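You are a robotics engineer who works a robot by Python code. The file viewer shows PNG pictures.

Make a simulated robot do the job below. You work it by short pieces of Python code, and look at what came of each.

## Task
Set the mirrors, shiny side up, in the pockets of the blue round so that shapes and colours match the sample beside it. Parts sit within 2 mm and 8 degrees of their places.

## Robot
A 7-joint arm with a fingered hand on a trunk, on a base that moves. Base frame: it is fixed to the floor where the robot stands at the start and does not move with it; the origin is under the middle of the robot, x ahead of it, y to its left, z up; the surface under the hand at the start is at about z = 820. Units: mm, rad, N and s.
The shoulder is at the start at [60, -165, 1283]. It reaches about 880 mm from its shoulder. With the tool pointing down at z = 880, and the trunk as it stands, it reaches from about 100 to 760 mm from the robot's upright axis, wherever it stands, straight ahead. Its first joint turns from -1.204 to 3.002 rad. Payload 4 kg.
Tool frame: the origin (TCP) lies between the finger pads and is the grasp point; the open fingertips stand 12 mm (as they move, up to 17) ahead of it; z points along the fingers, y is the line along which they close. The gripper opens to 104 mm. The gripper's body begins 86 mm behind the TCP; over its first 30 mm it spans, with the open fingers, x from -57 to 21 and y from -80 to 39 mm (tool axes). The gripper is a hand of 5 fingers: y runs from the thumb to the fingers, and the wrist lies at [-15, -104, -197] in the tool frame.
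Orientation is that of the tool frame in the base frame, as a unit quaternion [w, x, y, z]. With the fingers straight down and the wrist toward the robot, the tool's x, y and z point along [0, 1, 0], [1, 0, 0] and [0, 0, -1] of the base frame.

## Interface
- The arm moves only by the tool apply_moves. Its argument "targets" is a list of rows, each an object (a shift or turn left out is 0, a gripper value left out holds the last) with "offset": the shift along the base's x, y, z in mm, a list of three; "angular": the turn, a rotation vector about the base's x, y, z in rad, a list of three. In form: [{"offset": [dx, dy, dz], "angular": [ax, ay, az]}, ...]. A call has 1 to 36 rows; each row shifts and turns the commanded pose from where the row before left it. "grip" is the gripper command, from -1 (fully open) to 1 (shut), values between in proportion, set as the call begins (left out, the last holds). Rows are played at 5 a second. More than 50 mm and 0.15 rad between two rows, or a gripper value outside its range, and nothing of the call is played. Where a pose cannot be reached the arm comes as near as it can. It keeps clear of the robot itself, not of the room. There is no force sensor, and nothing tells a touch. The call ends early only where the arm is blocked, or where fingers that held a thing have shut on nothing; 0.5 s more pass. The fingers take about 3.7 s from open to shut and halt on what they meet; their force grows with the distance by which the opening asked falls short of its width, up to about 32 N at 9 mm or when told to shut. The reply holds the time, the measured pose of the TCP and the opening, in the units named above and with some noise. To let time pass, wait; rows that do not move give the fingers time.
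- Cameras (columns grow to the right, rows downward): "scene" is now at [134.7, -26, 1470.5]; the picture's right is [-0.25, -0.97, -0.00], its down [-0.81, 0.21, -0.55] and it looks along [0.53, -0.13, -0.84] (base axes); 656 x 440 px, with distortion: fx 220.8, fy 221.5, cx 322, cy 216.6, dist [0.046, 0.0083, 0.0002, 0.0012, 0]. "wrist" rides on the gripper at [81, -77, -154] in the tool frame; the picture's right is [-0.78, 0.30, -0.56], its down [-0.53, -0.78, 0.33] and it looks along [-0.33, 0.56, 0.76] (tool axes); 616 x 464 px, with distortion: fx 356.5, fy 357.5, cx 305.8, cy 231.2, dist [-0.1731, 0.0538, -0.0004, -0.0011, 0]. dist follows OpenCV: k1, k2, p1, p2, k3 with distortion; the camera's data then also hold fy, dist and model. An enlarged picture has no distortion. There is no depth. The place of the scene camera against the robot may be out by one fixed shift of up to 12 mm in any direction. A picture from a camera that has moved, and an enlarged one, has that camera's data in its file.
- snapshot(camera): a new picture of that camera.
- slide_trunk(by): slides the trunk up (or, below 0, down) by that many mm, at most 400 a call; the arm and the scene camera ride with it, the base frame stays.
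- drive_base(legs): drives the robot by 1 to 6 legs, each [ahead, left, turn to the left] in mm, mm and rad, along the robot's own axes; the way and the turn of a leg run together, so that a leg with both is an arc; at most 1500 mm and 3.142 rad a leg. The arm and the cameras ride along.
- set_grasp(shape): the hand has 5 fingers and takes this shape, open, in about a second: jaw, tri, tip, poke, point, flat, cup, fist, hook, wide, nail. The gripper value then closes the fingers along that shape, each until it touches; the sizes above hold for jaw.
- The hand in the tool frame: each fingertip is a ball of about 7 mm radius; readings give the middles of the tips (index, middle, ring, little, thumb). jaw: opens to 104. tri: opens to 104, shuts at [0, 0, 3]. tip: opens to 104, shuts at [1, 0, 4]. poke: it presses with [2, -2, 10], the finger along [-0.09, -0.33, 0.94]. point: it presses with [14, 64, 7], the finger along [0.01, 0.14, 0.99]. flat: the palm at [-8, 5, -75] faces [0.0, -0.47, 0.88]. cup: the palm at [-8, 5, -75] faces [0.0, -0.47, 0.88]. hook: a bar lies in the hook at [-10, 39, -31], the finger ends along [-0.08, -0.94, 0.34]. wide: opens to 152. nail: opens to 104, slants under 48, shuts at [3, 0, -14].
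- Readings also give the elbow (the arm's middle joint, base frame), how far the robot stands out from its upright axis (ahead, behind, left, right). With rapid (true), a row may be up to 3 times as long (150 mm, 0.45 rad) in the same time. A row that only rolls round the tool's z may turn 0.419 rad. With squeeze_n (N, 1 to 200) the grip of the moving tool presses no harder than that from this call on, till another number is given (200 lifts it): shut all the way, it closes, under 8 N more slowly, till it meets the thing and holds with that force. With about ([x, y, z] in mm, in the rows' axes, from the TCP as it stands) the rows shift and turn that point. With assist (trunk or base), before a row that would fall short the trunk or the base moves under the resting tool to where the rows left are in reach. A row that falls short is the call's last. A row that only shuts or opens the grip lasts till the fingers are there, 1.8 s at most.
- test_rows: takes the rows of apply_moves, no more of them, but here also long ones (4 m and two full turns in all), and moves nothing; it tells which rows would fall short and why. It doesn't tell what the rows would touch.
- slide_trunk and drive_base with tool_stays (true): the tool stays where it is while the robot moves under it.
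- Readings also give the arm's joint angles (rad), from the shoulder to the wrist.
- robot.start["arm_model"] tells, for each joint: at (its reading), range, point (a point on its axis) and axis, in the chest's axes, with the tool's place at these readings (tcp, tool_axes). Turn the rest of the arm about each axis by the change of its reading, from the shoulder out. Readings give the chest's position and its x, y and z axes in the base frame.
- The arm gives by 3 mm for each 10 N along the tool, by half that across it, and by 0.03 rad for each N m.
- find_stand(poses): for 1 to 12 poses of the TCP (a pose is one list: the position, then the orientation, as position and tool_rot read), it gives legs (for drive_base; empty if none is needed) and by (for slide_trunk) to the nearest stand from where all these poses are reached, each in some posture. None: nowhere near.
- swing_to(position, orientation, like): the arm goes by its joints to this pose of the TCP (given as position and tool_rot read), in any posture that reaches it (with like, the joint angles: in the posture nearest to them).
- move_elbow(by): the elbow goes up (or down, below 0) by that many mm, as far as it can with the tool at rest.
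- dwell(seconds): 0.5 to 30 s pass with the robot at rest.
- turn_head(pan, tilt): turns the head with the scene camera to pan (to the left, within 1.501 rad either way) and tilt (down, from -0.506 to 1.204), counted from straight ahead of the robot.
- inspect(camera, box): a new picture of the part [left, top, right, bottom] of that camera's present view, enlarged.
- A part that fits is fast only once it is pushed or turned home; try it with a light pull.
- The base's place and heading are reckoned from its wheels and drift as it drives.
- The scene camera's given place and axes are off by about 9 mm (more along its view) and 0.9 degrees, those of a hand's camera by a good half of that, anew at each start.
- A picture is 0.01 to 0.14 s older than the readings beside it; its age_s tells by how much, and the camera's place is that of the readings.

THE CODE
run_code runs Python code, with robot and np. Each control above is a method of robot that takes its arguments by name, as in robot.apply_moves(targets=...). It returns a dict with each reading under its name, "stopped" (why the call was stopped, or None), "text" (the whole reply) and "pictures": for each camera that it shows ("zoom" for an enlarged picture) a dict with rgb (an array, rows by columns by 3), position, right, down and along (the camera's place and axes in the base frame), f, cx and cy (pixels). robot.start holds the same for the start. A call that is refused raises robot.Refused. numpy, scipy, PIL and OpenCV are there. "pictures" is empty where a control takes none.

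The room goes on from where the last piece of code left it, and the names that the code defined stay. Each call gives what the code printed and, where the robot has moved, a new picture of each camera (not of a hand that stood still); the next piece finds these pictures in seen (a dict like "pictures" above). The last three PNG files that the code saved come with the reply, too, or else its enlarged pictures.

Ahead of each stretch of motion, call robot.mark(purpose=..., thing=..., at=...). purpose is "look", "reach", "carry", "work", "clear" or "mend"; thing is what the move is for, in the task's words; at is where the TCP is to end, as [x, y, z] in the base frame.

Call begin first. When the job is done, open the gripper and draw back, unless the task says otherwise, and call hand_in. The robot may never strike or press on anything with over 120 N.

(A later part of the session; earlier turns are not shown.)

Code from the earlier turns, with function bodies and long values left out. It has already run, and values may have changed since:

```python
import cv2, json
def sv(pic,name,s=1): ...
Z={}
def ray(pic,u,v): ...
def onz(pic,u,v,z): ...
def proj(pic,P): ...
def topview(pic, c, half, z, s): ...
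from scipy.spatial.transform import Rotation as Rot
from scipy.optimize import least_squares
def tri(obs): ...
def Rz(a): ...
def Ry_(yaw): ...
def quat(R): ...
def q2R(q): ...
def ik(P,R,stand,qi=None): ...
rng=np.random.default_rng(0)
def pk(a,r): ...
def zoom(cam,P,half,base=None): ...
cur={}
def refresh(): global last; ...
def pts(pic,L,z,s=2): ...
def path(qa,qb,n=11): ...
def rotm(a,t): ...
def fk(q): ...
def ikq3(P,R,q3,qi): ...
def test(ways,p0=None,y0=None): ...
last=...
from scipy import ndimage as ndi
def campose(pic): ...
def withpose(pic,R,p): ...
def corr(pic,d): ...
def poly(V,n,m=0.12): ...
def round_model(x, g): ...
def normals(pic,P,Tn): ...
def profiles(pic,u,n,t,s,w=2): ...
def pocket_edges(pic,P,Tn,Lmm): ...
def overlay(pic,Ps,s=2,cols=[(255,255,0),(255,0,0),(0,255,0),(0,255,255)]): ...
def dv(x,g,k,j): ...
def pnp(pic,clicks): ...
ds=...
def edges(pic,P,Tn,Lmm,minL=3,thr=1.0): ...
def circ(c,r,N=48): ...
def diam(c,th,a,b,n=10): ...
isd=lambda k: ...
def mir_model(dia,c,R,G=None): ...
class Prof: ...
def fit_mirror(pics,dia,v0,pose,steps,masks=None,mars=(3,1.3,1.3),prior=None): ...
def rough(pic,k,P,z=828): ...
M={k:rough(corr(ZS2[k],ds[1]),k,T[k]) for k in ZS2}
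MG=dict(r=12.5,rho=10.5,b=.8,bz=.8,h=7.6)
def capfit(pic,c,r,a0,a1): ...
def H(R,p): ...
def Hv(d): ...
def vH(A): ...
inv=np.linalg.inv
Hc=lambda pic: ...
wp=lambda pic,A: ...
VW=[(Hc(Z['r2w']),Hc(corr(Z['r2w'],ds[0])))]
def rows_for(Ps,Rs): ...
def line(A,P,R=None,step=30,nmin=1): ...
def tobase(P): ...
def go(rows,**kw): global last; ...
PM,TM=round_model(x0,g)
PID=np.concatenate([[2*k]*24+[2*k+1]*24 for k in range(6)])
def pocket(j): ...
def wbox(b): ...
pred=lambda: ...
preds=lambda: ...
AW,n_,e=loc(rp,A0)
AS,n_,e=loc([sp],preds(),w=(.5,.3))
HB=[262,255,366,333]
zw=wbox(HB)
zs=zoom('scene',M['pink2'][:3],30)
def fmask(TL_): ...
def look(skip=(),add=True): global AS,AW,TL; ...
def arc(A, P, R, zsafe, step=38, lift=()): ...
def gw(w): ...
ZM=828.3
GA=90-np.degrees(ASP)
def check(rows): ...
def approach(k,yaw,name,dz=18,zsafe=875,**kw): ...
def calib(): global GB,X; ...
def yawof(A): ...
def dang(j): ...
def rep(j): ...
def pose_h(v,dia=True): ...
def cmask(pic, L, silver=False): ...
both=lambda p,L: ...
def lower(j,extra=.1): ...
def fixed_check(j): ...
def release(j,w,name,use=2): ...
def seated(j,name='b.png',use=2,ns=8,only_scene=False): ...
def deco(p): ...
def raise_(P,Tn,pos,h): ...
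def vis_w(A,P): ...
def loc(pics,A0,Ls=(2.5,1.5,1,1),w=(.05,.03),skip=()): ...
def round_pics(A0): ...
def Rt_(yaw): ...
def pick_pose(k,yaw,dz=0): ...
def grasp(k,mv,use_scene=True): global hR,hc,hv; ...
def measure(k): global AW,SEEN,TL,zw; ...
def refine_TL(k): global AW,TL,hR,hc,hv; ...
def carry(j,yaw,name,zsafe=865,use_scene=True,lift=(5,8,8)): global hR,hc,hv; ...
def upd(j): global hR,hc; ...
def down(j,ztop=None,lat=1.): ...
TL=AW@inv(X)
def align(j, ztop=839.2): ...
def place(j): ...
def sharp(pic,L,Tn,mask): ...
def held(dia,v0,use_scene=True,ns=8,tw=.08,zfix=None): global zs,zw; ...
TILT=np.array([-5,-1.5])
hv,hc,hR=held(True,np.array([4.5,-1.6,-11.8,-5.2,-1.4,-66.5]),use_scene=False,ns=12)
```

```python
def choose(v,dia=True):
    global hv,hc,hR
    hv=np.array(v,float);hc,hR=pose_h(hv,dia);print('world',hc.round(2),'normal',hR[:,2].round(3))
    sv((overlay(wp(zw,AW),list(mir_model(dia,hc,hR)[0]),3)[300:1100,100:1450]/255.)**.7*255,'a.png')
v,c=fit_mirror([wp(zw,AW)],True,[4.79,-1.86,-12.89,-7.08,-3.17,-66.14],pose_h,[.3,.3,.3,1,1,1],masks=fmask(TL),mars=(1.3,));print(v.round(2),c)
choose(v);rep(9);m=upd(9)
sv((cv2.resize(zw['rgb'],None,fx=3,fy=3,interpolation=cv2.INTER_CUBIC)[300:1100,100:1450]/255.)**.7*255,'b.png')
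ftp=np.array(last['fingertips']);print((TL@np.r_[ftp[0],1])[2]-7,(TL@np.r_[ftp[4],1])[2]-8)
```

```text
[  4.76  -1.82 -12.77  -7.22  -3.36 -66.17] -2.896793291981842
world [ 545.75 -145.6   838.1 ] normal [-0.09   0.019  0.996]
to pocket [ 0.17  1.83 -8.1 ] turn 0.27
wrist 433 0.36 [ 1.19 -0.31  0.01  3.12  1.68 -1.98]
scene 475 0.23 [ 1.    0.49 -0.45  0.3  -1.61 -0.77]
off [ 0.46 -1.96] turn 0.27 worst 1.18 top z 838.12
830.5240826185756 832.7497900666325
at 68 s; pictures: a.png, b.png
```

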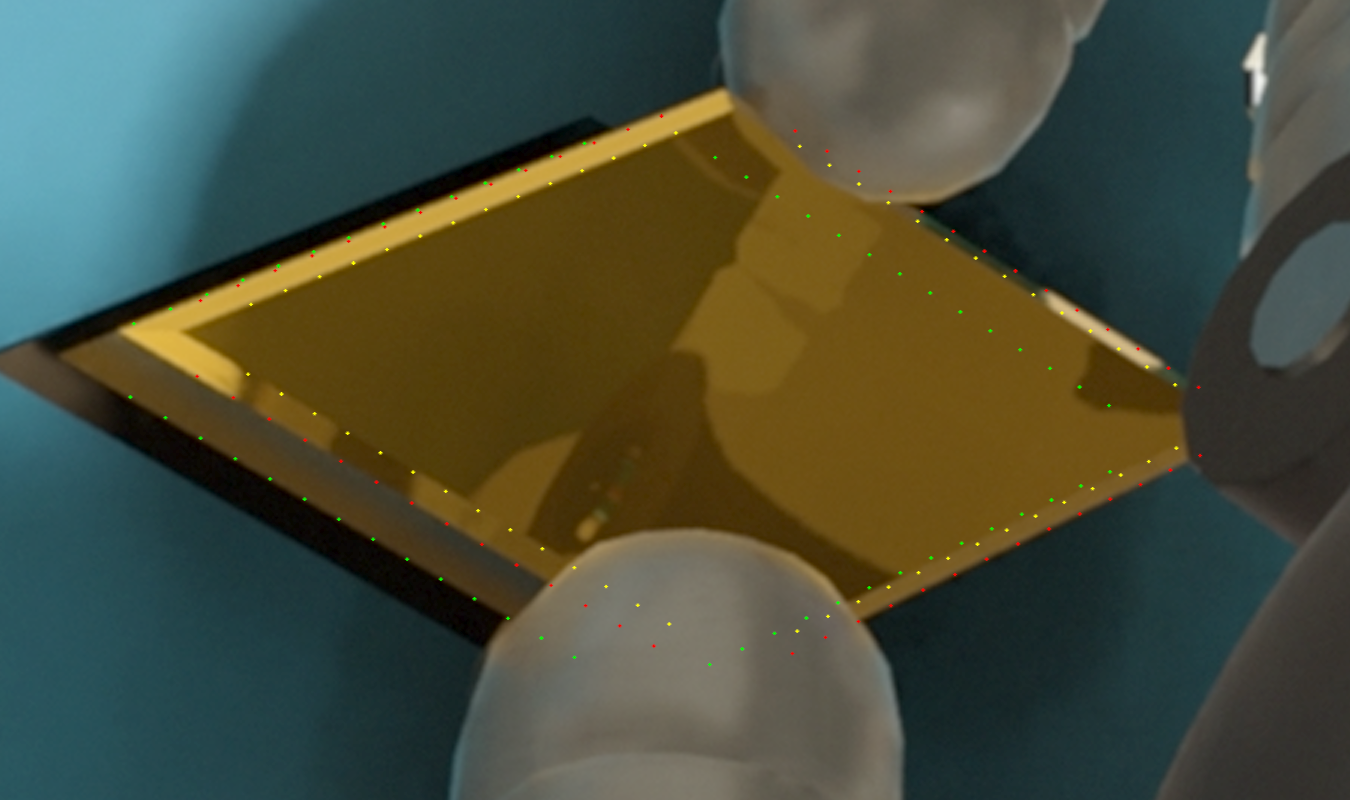

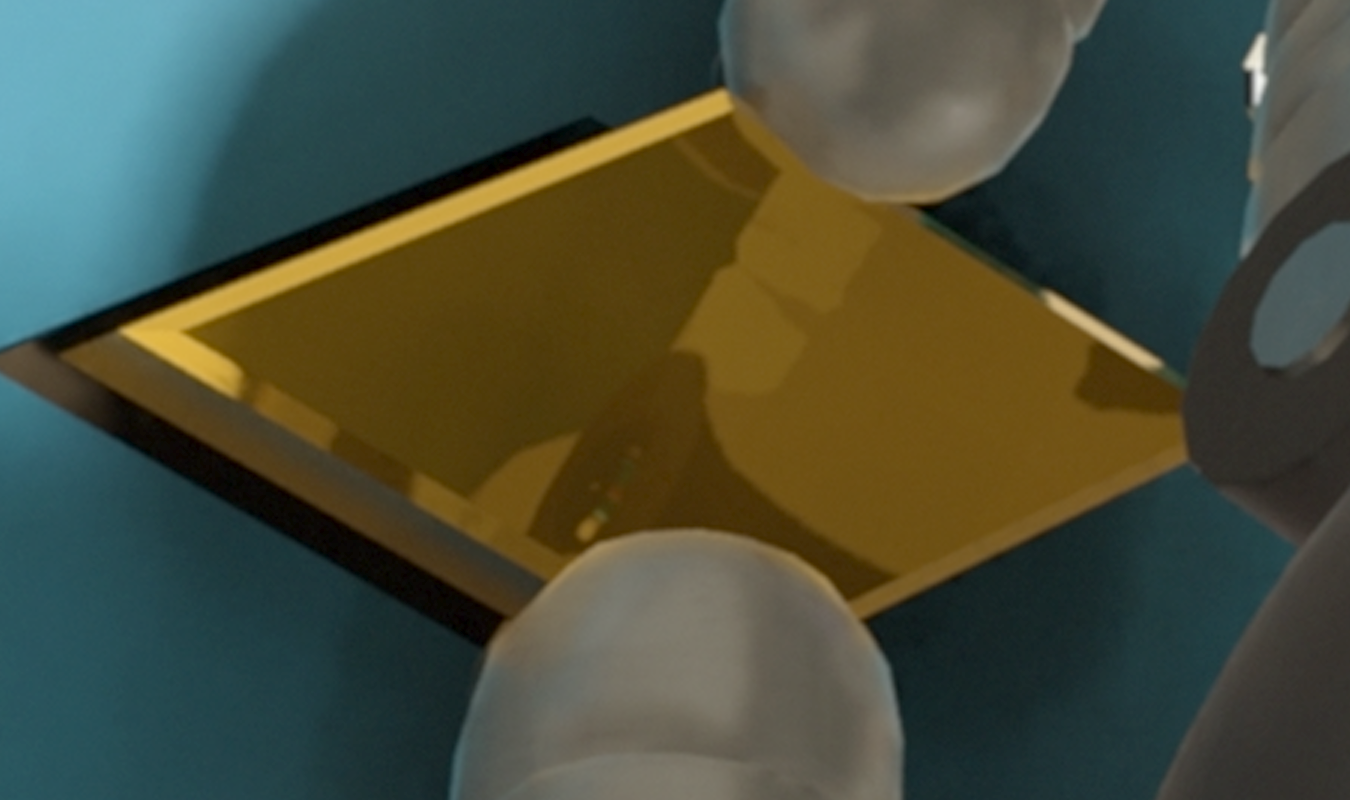

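```python
robot.mark(purpose='mend',thing='gold diamond mirror',at=tobase(TL[:3,3]+[-.4,2,-.8]))
r=go([{'offset':[-.45,1.95,0]},{'offset':[0,0,-.8]}]);look(skip=[9],add=False)
zw=wbox([245,240,385,345]);v,c=fit_mirror([wp(zw,AW)],True,hv,pose_h,[.3,.3,.3,1,1,1],masks=fmask(TL),mars=(1.3,1.3));print(v.round(2),c)
choose(v);m=upd(9)
sv((overlay(wp(zw,AW),list(mir_model(True,hc,hR)[0])+[PM[PID==9]],3)[300:1100,100:1450]/255.)**.7*255,'a.png')
```

```text
t 68.3 stopped None [548.3, -139.5, 839.4] w 14.8 [2.5, 14.9, -12.9] [2.2, -17.3, -15.1] q [-0.475, 0.22, 0.192, 2.272, 0.147, -1.216, 0.356] el [131.3, -127.8, 976.4]
wrist 446 0.38 [ 0.29 -1.52  0.03  2.72  2.38 -0.8 ]
scene 472 0.23 [ 0.87  0.7  -0.43  0.59 -1.35 -0.6 ]
[  4.82  -1.53 -12.63  -6.36  -3.53 -65.28] -2.64350892895634
world [ 545.12 -143.79  836.19] normal [-0.074  0.016  0.997]
wrist 447 0.38 [ 0.3  -1.53  0.03  2.86  2.45 -0.76]
scene 470 0.23 [ 0.81  0.62 -0.43  0.47 -1.27 -0.62]
off [-0.29 -0.14] turn -0.64 worst 0.56 top z 836.19
at 68 s; pictures: scene, wrist, a.png
```

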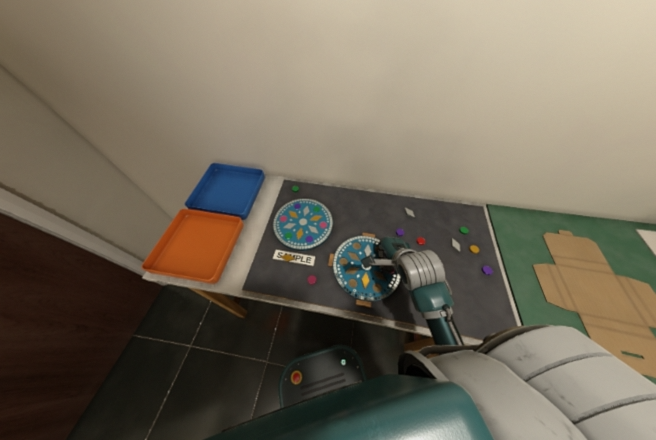

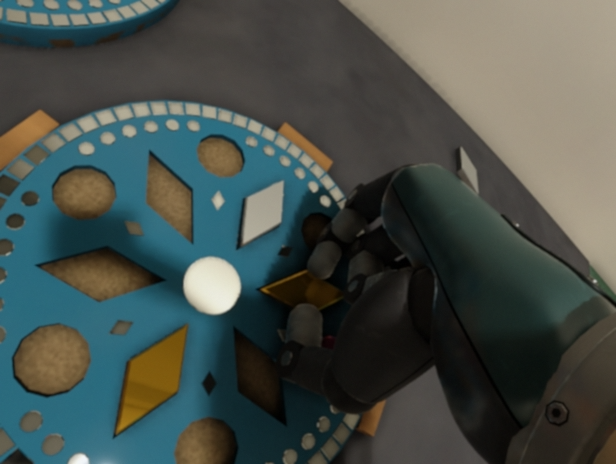

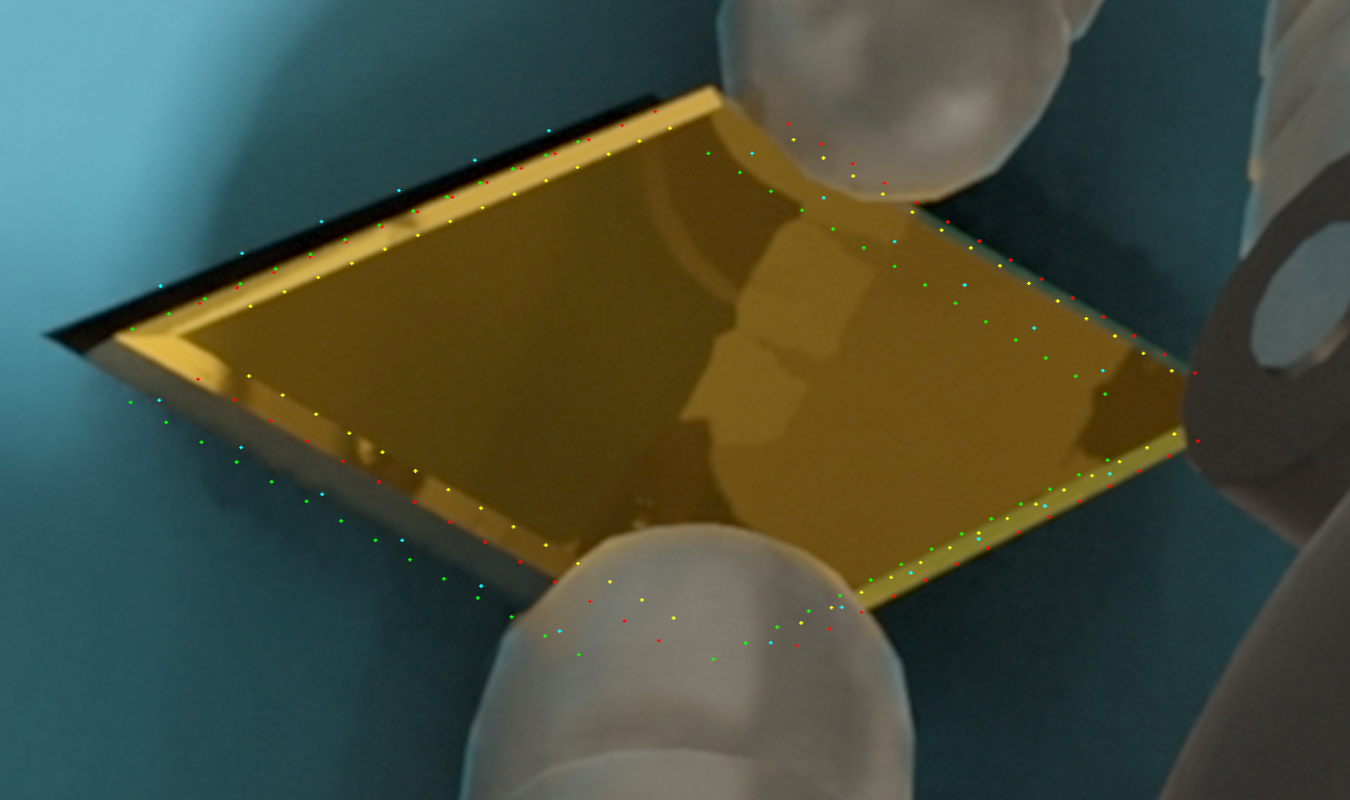

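```python
def seated(j,name='b.png',use=2,ns=6,only_scene=False):
    dia=j%2==1;P=pocket(j)+[0,0,4]
    u=proj(wp(cur['wrist'],AW),P);pics=[]
    if not only_scene and 20<u[0]<380 and 20<u[1]<440 and (P-AW[:3,3])@AW[:3,2]>50:
        hw=70 if dia else 52;u=np.clip(u,[hw,hw*.75],[616-hw,464-hw*.75]);pics.append(wp(wbox([u[0]-hw,u[1]-hw*.75,u[0]+hw,u[1]+hw*.75]),AW))
    pics.append(wp(zoom('scene',np.array(tobase(P))-[0,0,15],30),AS))
    def pose(v):
        G=dict(MG);G['h']=v[6]
        return np.r_[P[:2]+v[:2],v[2]],Rot.from_rotvec(np.radians([v[3],v[4],0])).as_matrix()@Rz(np.radians(6+30*j+v[5]*dia)),G
    o=[fit_mirror(pics[:use],dia,np.array([0,0,834.1,0,0,0,5])+(i>0)*rng.normal(size=7)*[.35,.35,.4,1,1,.5,.3],pose,[.4,.4,.4,1,1,1,.5],masks=fmask(TL),mars=(1.3,1.3),prior=lambda w:(w[3]**2+w[4]**2)*.2+(w[6]-5)**2+w[5]**2*.01) for i in range(ns)]
    o.sort(key=lambda x:x[1]);v,c=o[0];shown=[]
    for a,b in o:
        if not any(np.abs(a-x)[:5].max()<.4 for x in shown): print('seated',j,a.round(2),round(b,3));shown.append(a)
    L=list(mir_model(dia,*pose(v))[0][:2]);ims=[]
    for p in pics:
        u=proj(p,P)*2;ims.append(cv2.getRectSubPix(overlay(p,L),(900,760),(float(np.clip(u[0],450,780)),float(np.clip(u[1],380,505)))))
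    sv((np.hstack(ims)/255.)**.7*255,name,.8);return v
v=release(9,32,'gold diamond mirror',use=1)
```

```text
t 69.8 stopped None [548.3, -139.3, 839.1] w 35.4 [1.2, 24.9, -13.8] [1.7, -23.5, -15.0] q [-0.475, 0.22, 0.19, 2.271, 0.147, -1.218, 0.356] el [131.3, -127.8, 976.4]
wrist 444 0.38 [ 0.32 -1.52  0.17  3.29  2.28 -0.85]
scene 466 0.22 [ 1.09  0.45 -0.47  0.23 -1.75 -0.51]
seated 9 [ -0.74  -0.01 834.06  -0.64  -0.13  -0.39   4.16] -2.79
seated 9 [ -0.01  -1.23 833.16   1.23   4.46  -0.71   3.26] -2.324
seated 9 [ -0.22   0.92 833.62  -0.63  -0.38  -0.26   4.21] -2.141
seated 9 [ -0.4    1.15 834.18  -0.55   0.05  -0.3    4.12] -2.124
seated 9 [  3.26  -4.03 824.31  -0.53  -0.38  -0.2    4.24] -2.016
at 70 s; pictures: scene, wrist, b.png
```

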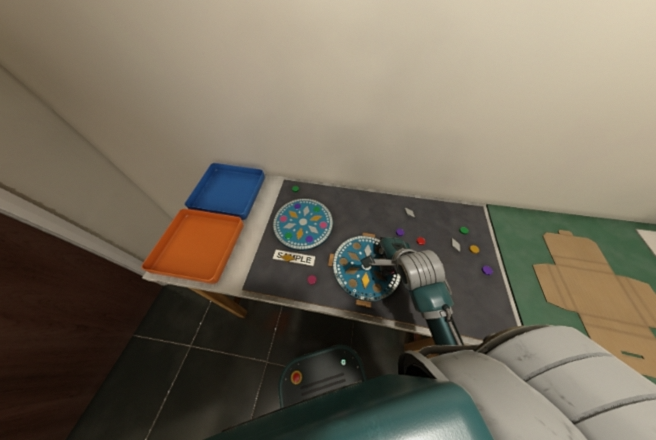

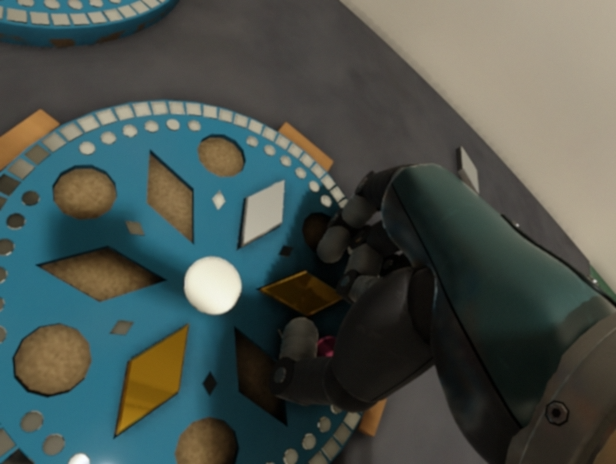

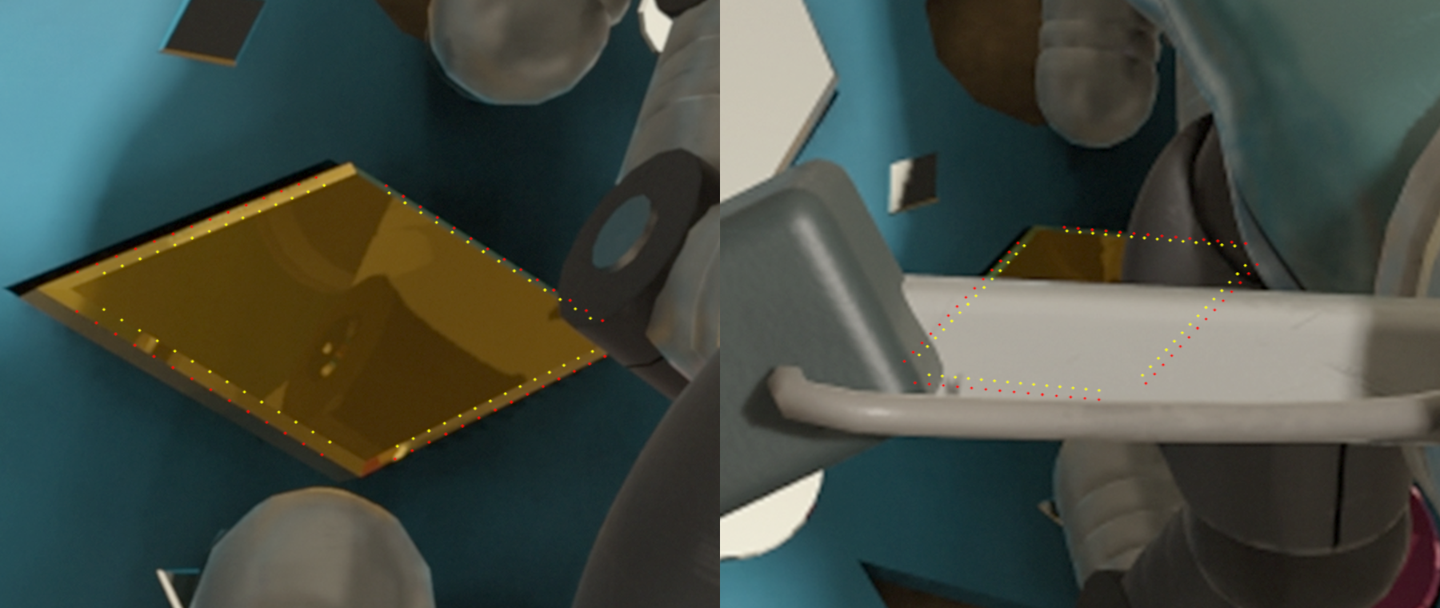

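```python
v_,e=calib();print(v_.round(1));TL=AW@inv(X)
TILT=np.array([0,0.])
r=approach('silv2',M['silv2'][3]-GA,'silver diamond mirror');mv=measure('silv2')
```

```text
[ -3.7  -7.7 -15.4  -0.2   0.9  13.7   2.4  -1.7  -2.1   0.6  -5.1  -6.8]
t 72.8 stopped None [690.9, -308.4, 846.3] w 31.8 [1.8, 23.5, -14.1] [1.7, -23.5, -15.0] q [0.072, 0.326, 0.288, 1.735, -0.056, -1.346, 0.595] el [305.7, -165.3, 965.5]
scene 550 0.21 [ 0.79  0.6  -0.5   0.5  -1.38 -0.87]
silv2 was [ 691.56 -312.55  828.2    17.71] now [ 691.69 -313.71  827.18   17.4 ] -3.18 pinch [ 692.76 -312.83  844.73] yaw -47.10
at 73 s; pictures: scene, wrist, c.png
```

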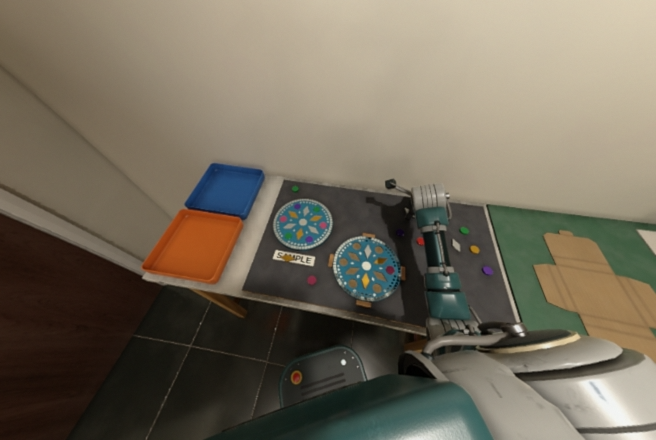

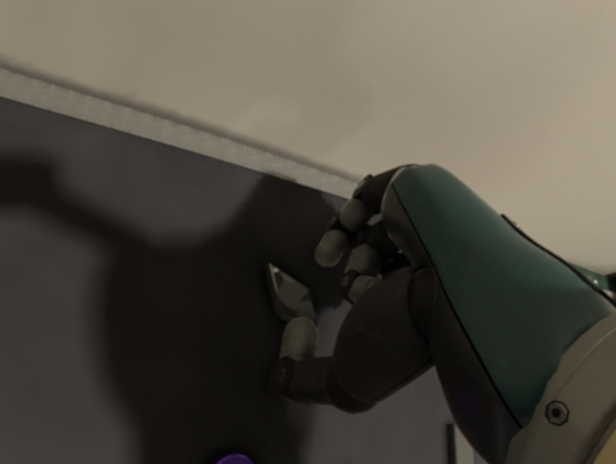

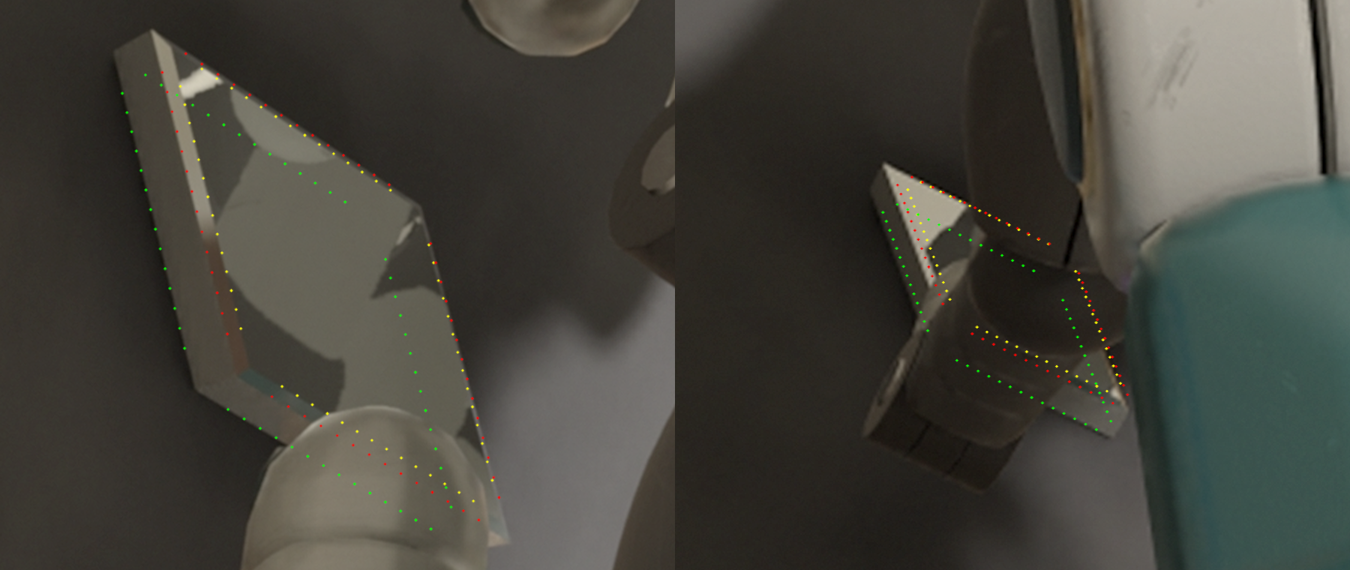

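```python
mv[2]=827.3
grasp('silv2',mv)
```

```text
t 73.8 stopped None [688.9, -310.5, 830.6] w 31.8 [1.8, 23.5, -14.1] [1.7, -23.5, -15.0] q [0.058, 0.316, 0.288, 1.702, -0.063, -1.297, 0.602] el [301.8, -160.2, 962.3]
t 75.3 stopped None [690.1, -309.8, 831.8] w 15.7 [3.2, 15.2, -12.8] [2.1, -16.6, -14.8] q [0.058, 0.318, 0.288, 1.703, -0.061, -1.297, 0.6] el [301.8, -160.2, 962.3]
scene 551 0.21 [ 0.52  0.48 -0.5   0.36 -0.95 -0.91]
held [  4.4   -0.32 -11.67  -0.42  -2.19  63.35] -3.525 3.08 world [ 691.76 -313.47  827.29]
held [  4.61  -0.7  -12.28  -0.52  -1.97  63.64] -2.724 3.07 world [ 691.65 -313.05  827.9 ]
held [  4.7   -3.28 -17.35  -1.51  -0.55  65.06] -1.953 1.59 world [ 689.94 -311.11  832.97]
held [  2.29  -1.57 -13.77  -1.06  -0.71  64.61] -1.948 1.28 world [ 689.35 -313.99  829.38]
normal [0.02  0.029 0.999] angle 16.22
at 75 s; pictures: scene, wrist, a.png
```

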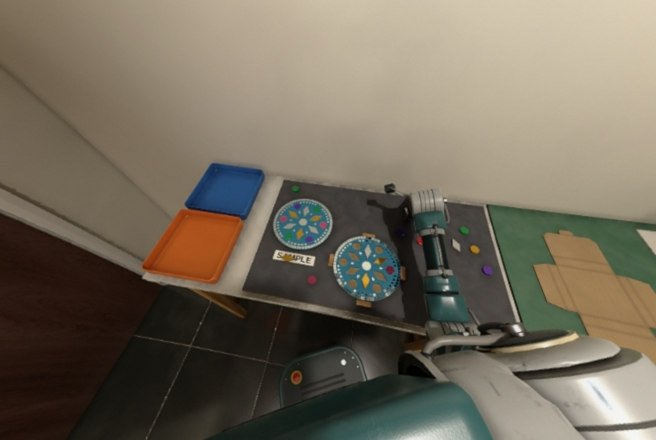

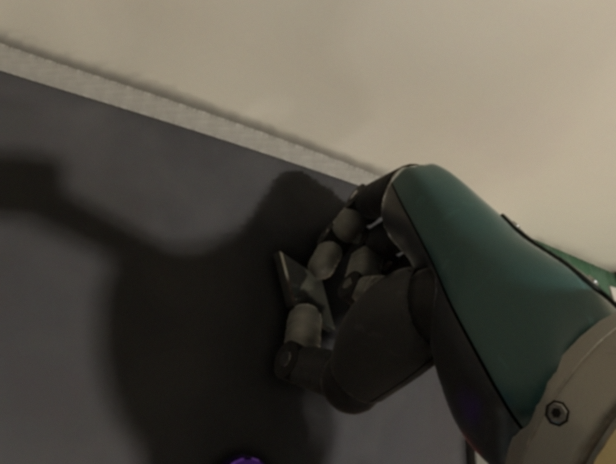

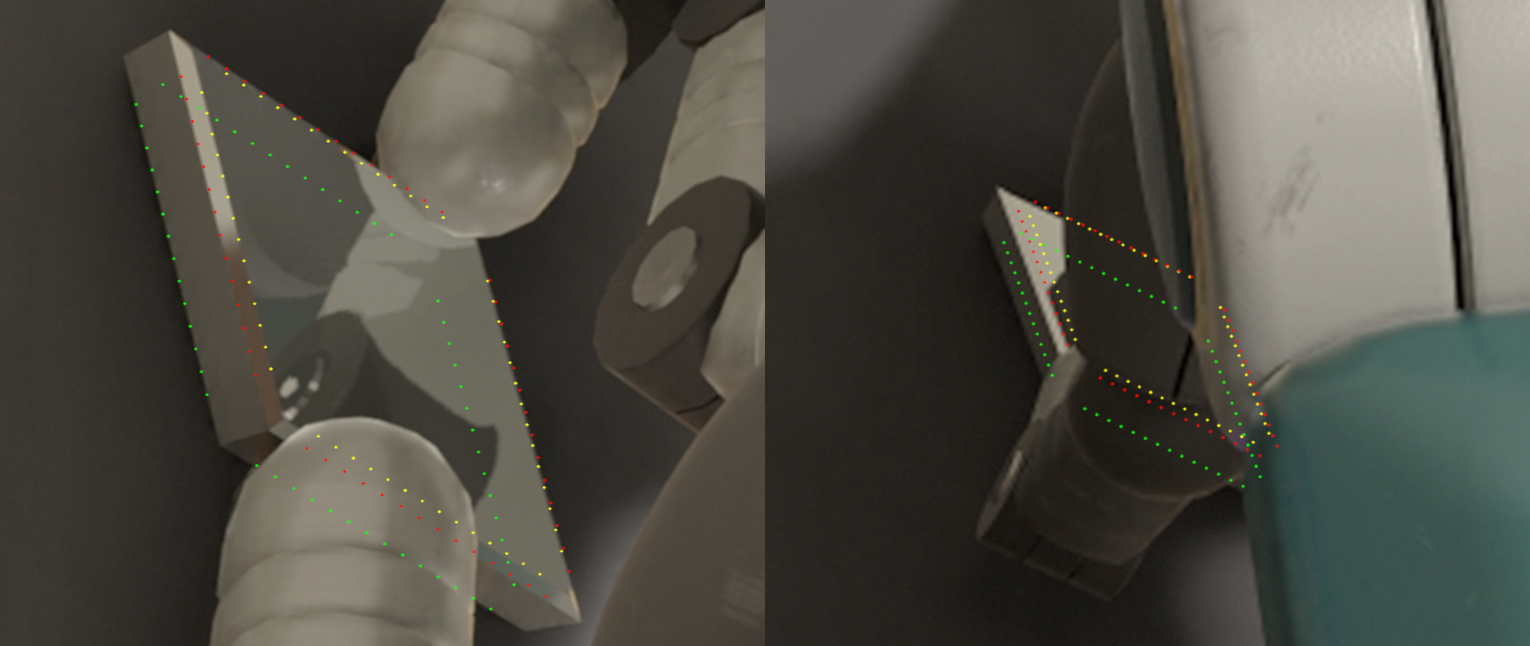

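```python
TL[:3,3]+=(np.r_[M['silv2'][:2],ZM]-hc)*[.5,.5,.5];TILT=np.array([-1.5,-1.5]);hv[1]-=.6
carry(7,-29,'silver diamond mirror',use_scene=False)
```

```text
t 79.1 stopped None [504.5, -120.8, 846.4] w 15.3 [3.0, 14.3, -12.6] [2.1, -16.6, -14.8] q [-0.607, 0.222, 0.052, 2.395, -0.136, -1.262, 0.653] el [93.8, -125.8, 998.3]
wrist 432 0.5 [ 0.03 -0.43 -0.11 -0.08  0.41 -0.43]
scene 424 0.25 [ 0.58  0.52 -0.5   0.36 -1.14 -0.82]
held [  4.81  -0.99 -11.77  -2.73  -2.96  63.96] -3.483 3.19 world [ 502.05 -124.98  842.33]
normal [-0.005  0.038  0.999] angle 36.35
to pocket [  0.91   0.34 -12.33] turn -0.35
at 79 s; pictures: scene, wrist, a.png
```

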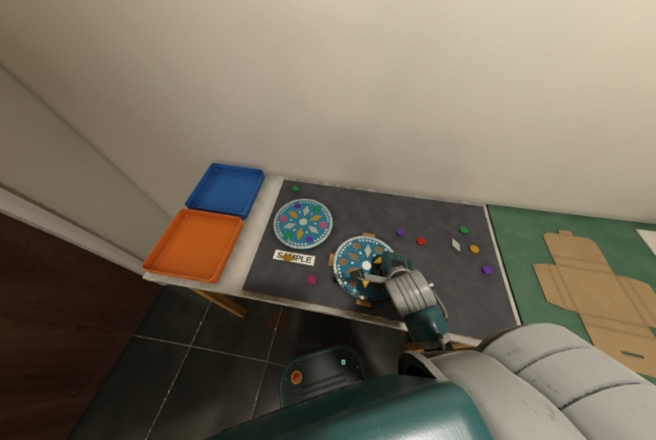

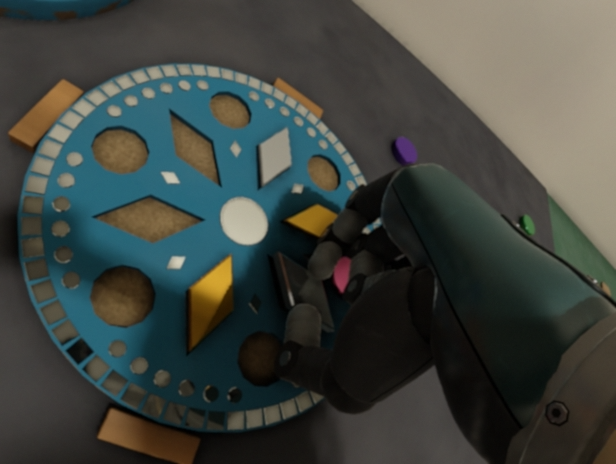

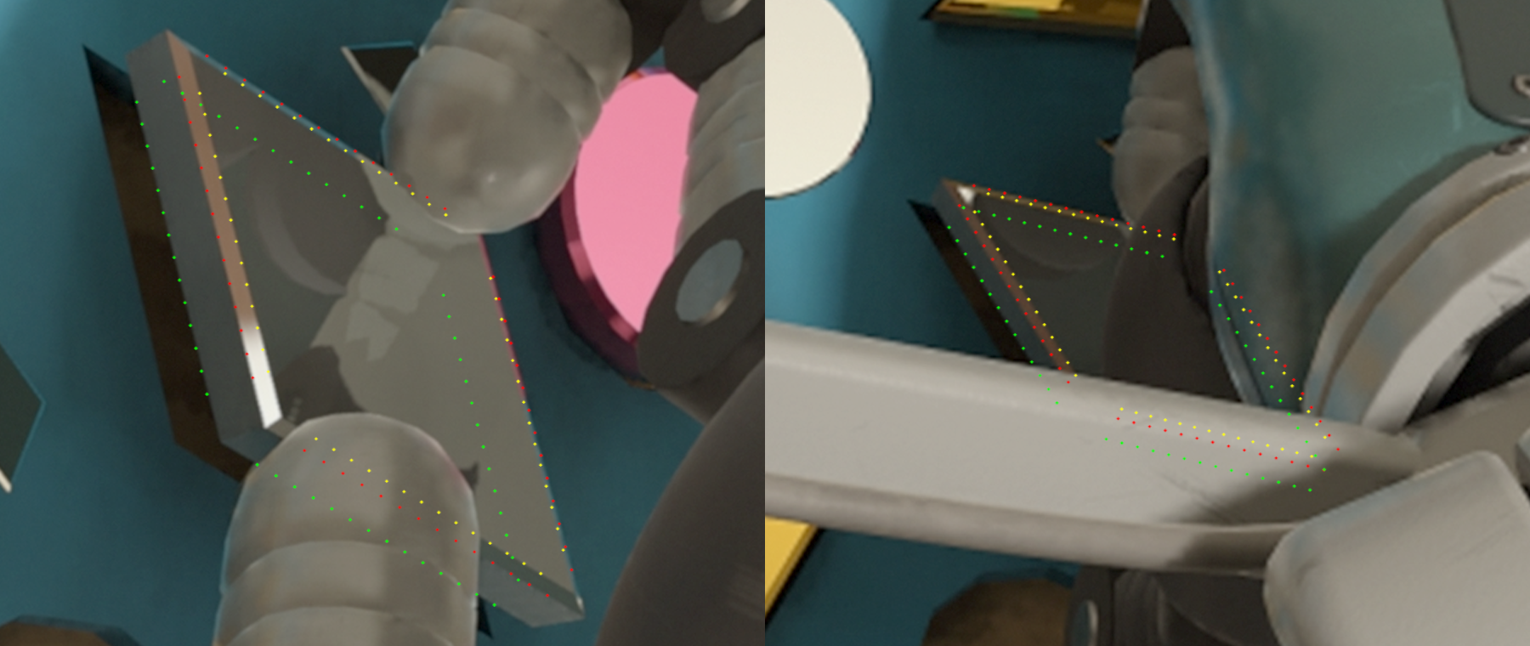

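```python
m=place(7)
```

```text
align: level 1.2 deg, move [ 0.81  0.48 -3.13]
t 79.8 stopped None [507.0, -120.3, 843.4] w 15.3 [3.0, 14.3, -12.6] [2.1, -16.6, -14.8] q [-0.607, 0.223, 0.059, 2.382, -0.113, -1.244, 0.656] el [93.8, -125.8, 998.3]
wrist 425 0.49 [-0.75  0.05 -0.33  0.85 -0.95  0.86]
scene 428 0.24 [ 0.45  0.48 -0.32  0.25 -0.81 -1.01]
off [1.18 0.25] turn -0.36 worst 1.05 top z 839.28
underside off by [1.17 0.27 3.28] top z 839.28 angle 36.36
at 80 s; pictures: scene, wrist, a.png
```

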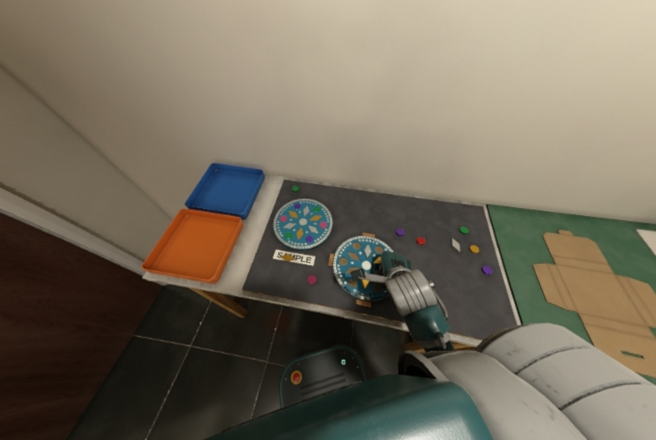

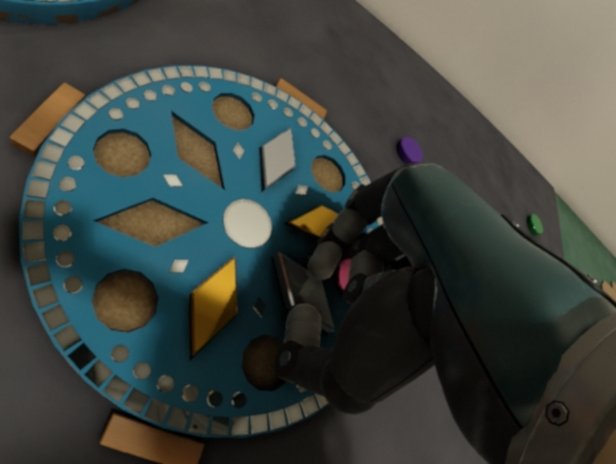

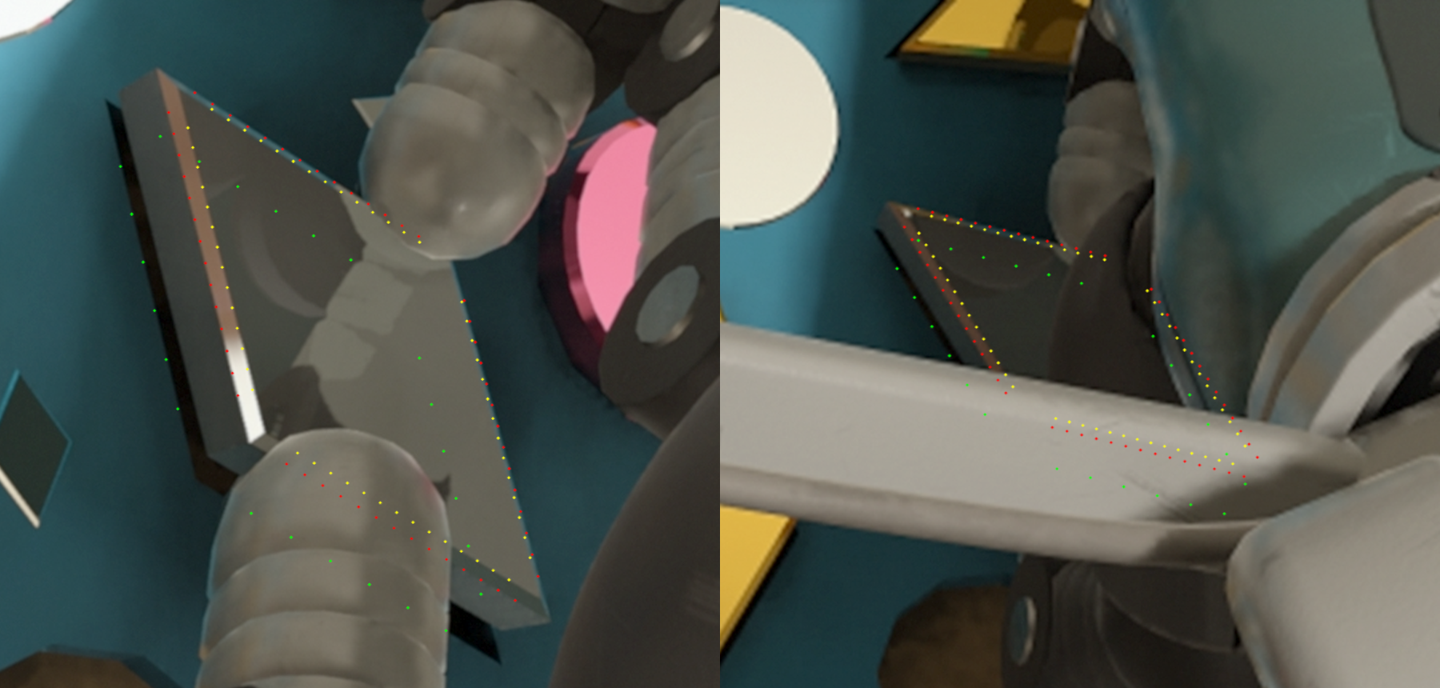

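```python
def down(j,ztop=None,lat=1.):
    ftp=np.array(last['fingertips']);zb=min((TL@np.r_[ftp[0],1])[2]-7,(TL@np.r_[ftp[4],1])[2]-8)
    dz=min(zb-830+.1,hc[2]-(ztop or 834.3));d=GB[:3,:3].T@np.r_[lat*(pocket(j)-hc+7*hR[:,2])[:2],-dz];print('move',d.round(2))
    return go([{'offset':[float(d[0]*a),float(d[1]*a),float(d[2]*b_)],'angular':[0,0,float(np.radians(dang(j))*a*lat)]} for a,b_ in[(1,.12),(0,.38),(0,.5)]])
def place(j):
    align(j)
    if upd(j)<1.5:
        down(j);m=upd(j)
    else: m=9
    fixed_check(j);return m
down(7);m=upd(7);fixed_check(7)
```

```text
move [-1.18 -0.24 -2.69]
t 80.6 stopped None [504.9, -121.0, 840.3] w 15.3 [3.0, 14.3, -12.6] [2.1, -16.6, -14.8] q [-0.613, 0.215, 0.059, 2.377, -0.124, -1.236, 0.661] el [92.0, -122.4, 999.5]
wrist 435 0.49 [ 0.62 -0.07  0.35  1.64  0.13  0.69]
scene 428 0.24 [ 0.82  0.45 -0.47  0.29 -1.38 -0.72]
off [-0.54  0.21] turn 0.14 worst 0.63 top z 836.60
underside off by [-0.55  0.23  0.6 ] top z 836.60 angle 35.86
at 81 s; pictures: scene, wrist, a.png
```

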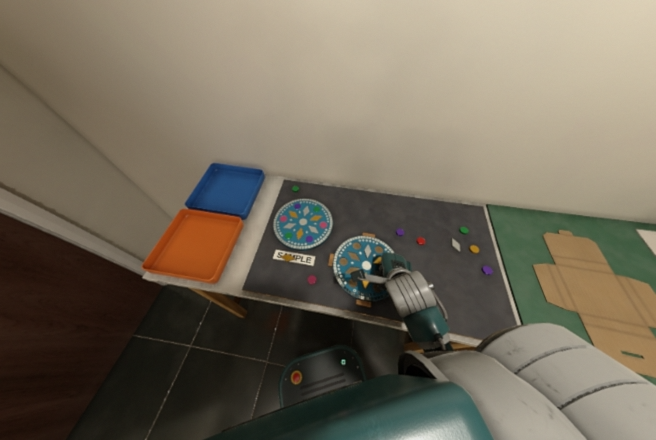

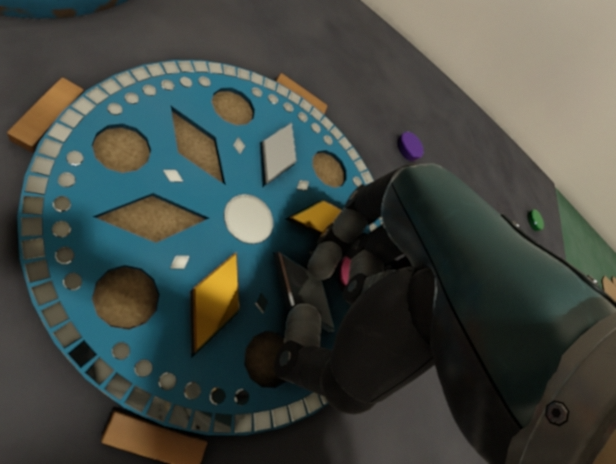

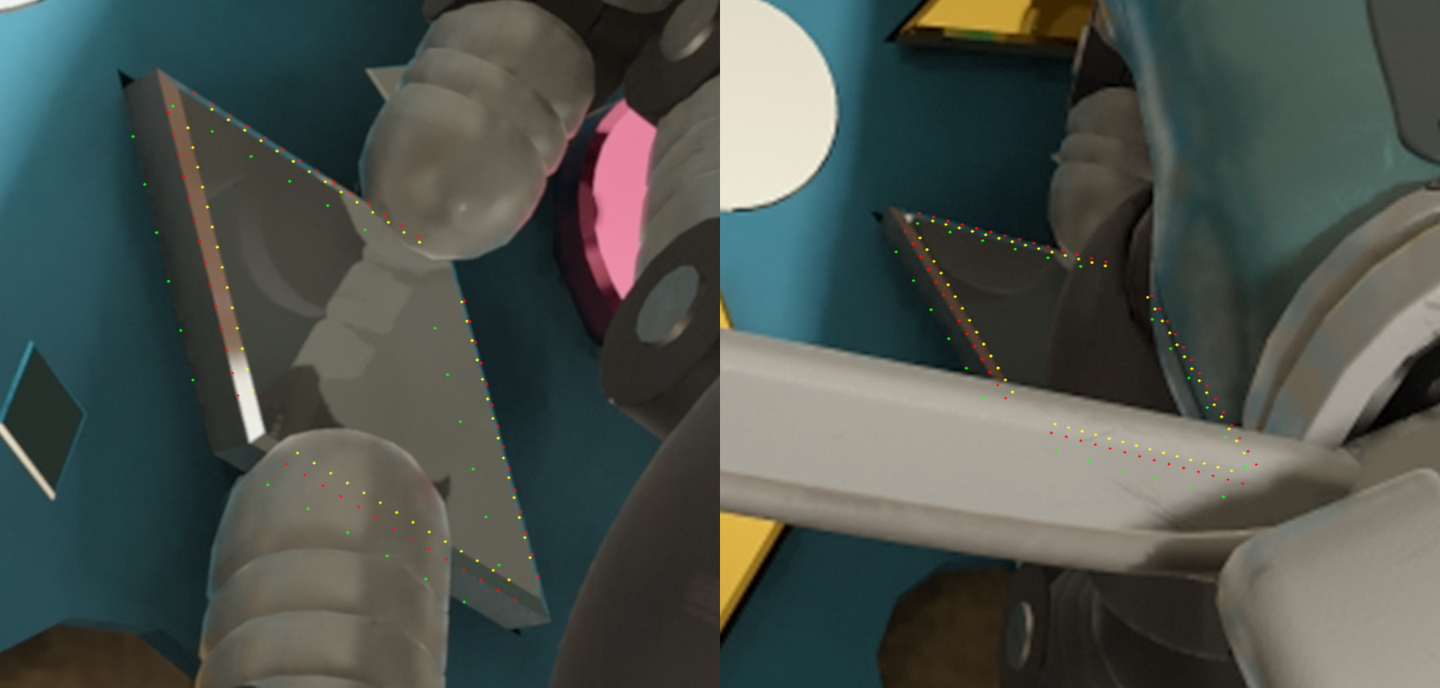

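```python
def good(v): return abs(v[2]-834.1)<.7 and np.hypot(v[3],v[4])<2.5 and np.hypot(v[0],v[1])<1.4
v=release(7,32,'silver diamond mirror',use=1)
if good(v):
    TILT=np.zeros(2);r=approach('gold1',M['gold1'][3]-GA,'gold diamond mirror');mv=measure('gold1')
```

```text
t 82.1 stopped None [504.8, -120.9, 840.3] w 32.9 [2.5, 24.3, -14.5] [2.1, -24.6, -15.2] q [-0.614, 0.215, 0.059, 2.377, -0.124, -1.236, 0.661] el [92.0, -122.4, 999.5]
wrist 433 0.48 [ 0.56 -0.09  0.38  1.72 -0.07  0.58]
scene 421 0.23 [ 0.48  0.71 -0.34  0.54 -0.98 -1.01]
seated 7 [ -0.52   0.47 834.9   -0.05   0.39  -0.57   4.15] -2.781
at 82 s; pictures: scene, wrist, b.png
```

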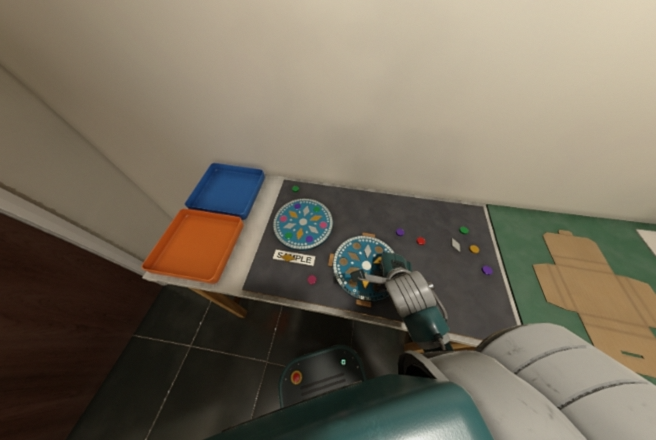

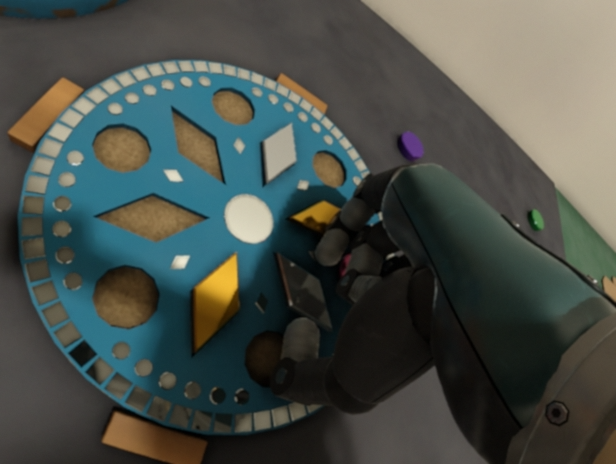

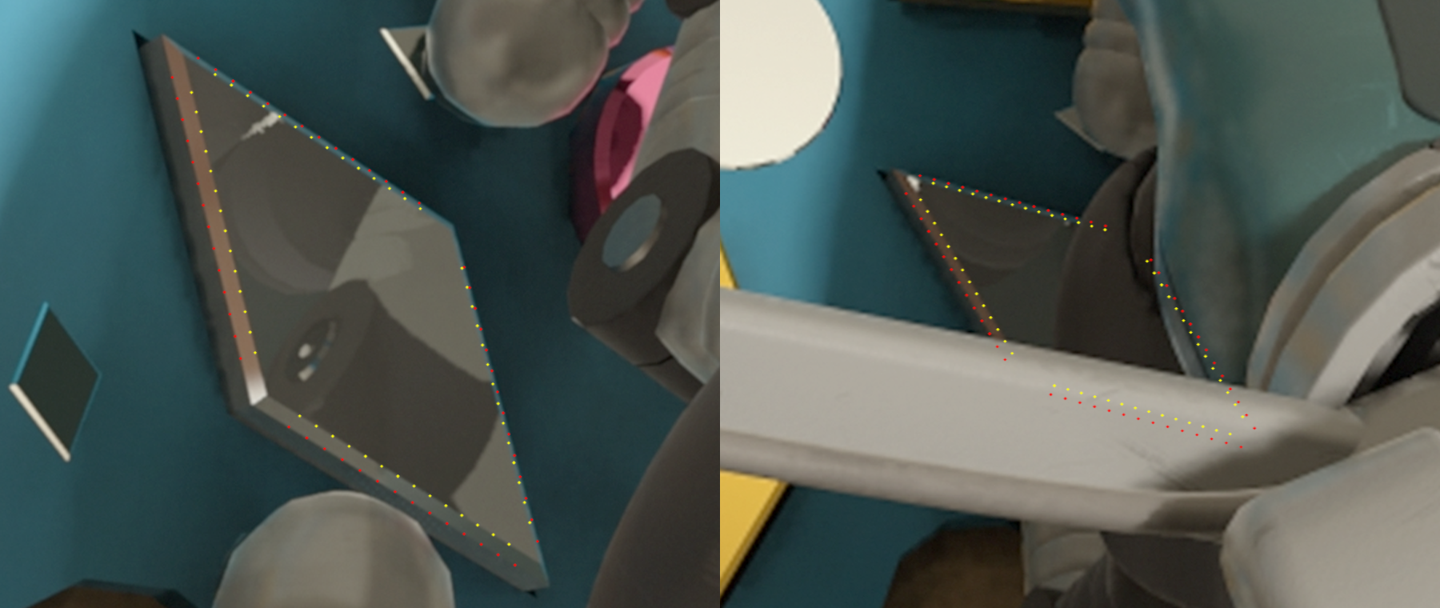

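```python
MG['rho']=10.5
z=wp(zoom('scene',[745,65,830],125),AS);im=topview(z,[740,80],190,830,2.5);sv(im,'a.png')
T2=VW[0][1]@inv(X)
for nm,a,b in [('DIP cap',(955-616,22),(325/2,257/2)),('thumb IP cap',(823-616,427),(952/2,832/2)),('middle DIP cap',(982-616,173),(678/2,412/2)),('middle PIP cap',(1014-616,62),(484/2,232/2))]:
    P,e=tri([(corr(Z['t2w'],ds[0]),a),(corr(Z['t2s'],ds[1]),b)]);print(nm,(inv(T2)@np.r_[P,1])[:3].round(1),e)
p=wp(Z['t2s'],inv(T2)@Hc(corr(Z['t2s'],ds[1])));d=ray(p,315/2,122/2);print('PIP',p['position']+d*(10-p['position'][0])/d[0])
```

```text
DIP cap [  7.6  42.6 -18.1] [np.float64(0.21), np.float64(0.21)]
thumb IP cap [  8.1 -48.5 -21.4] [np.float64(0.26), np.float64(0.26)]
middle DIP cap [ -1.5   3.8 -32.1] [np.float64(0.12), np.float64(0.12)]
middle PIP cap [ -2.8  32.9 -30.4] [np.float64(0.05), np.float64(0.05)]
PIP [ 10.          54.43502859 -40.30680912]
at 82 s; pictures: a.png
```

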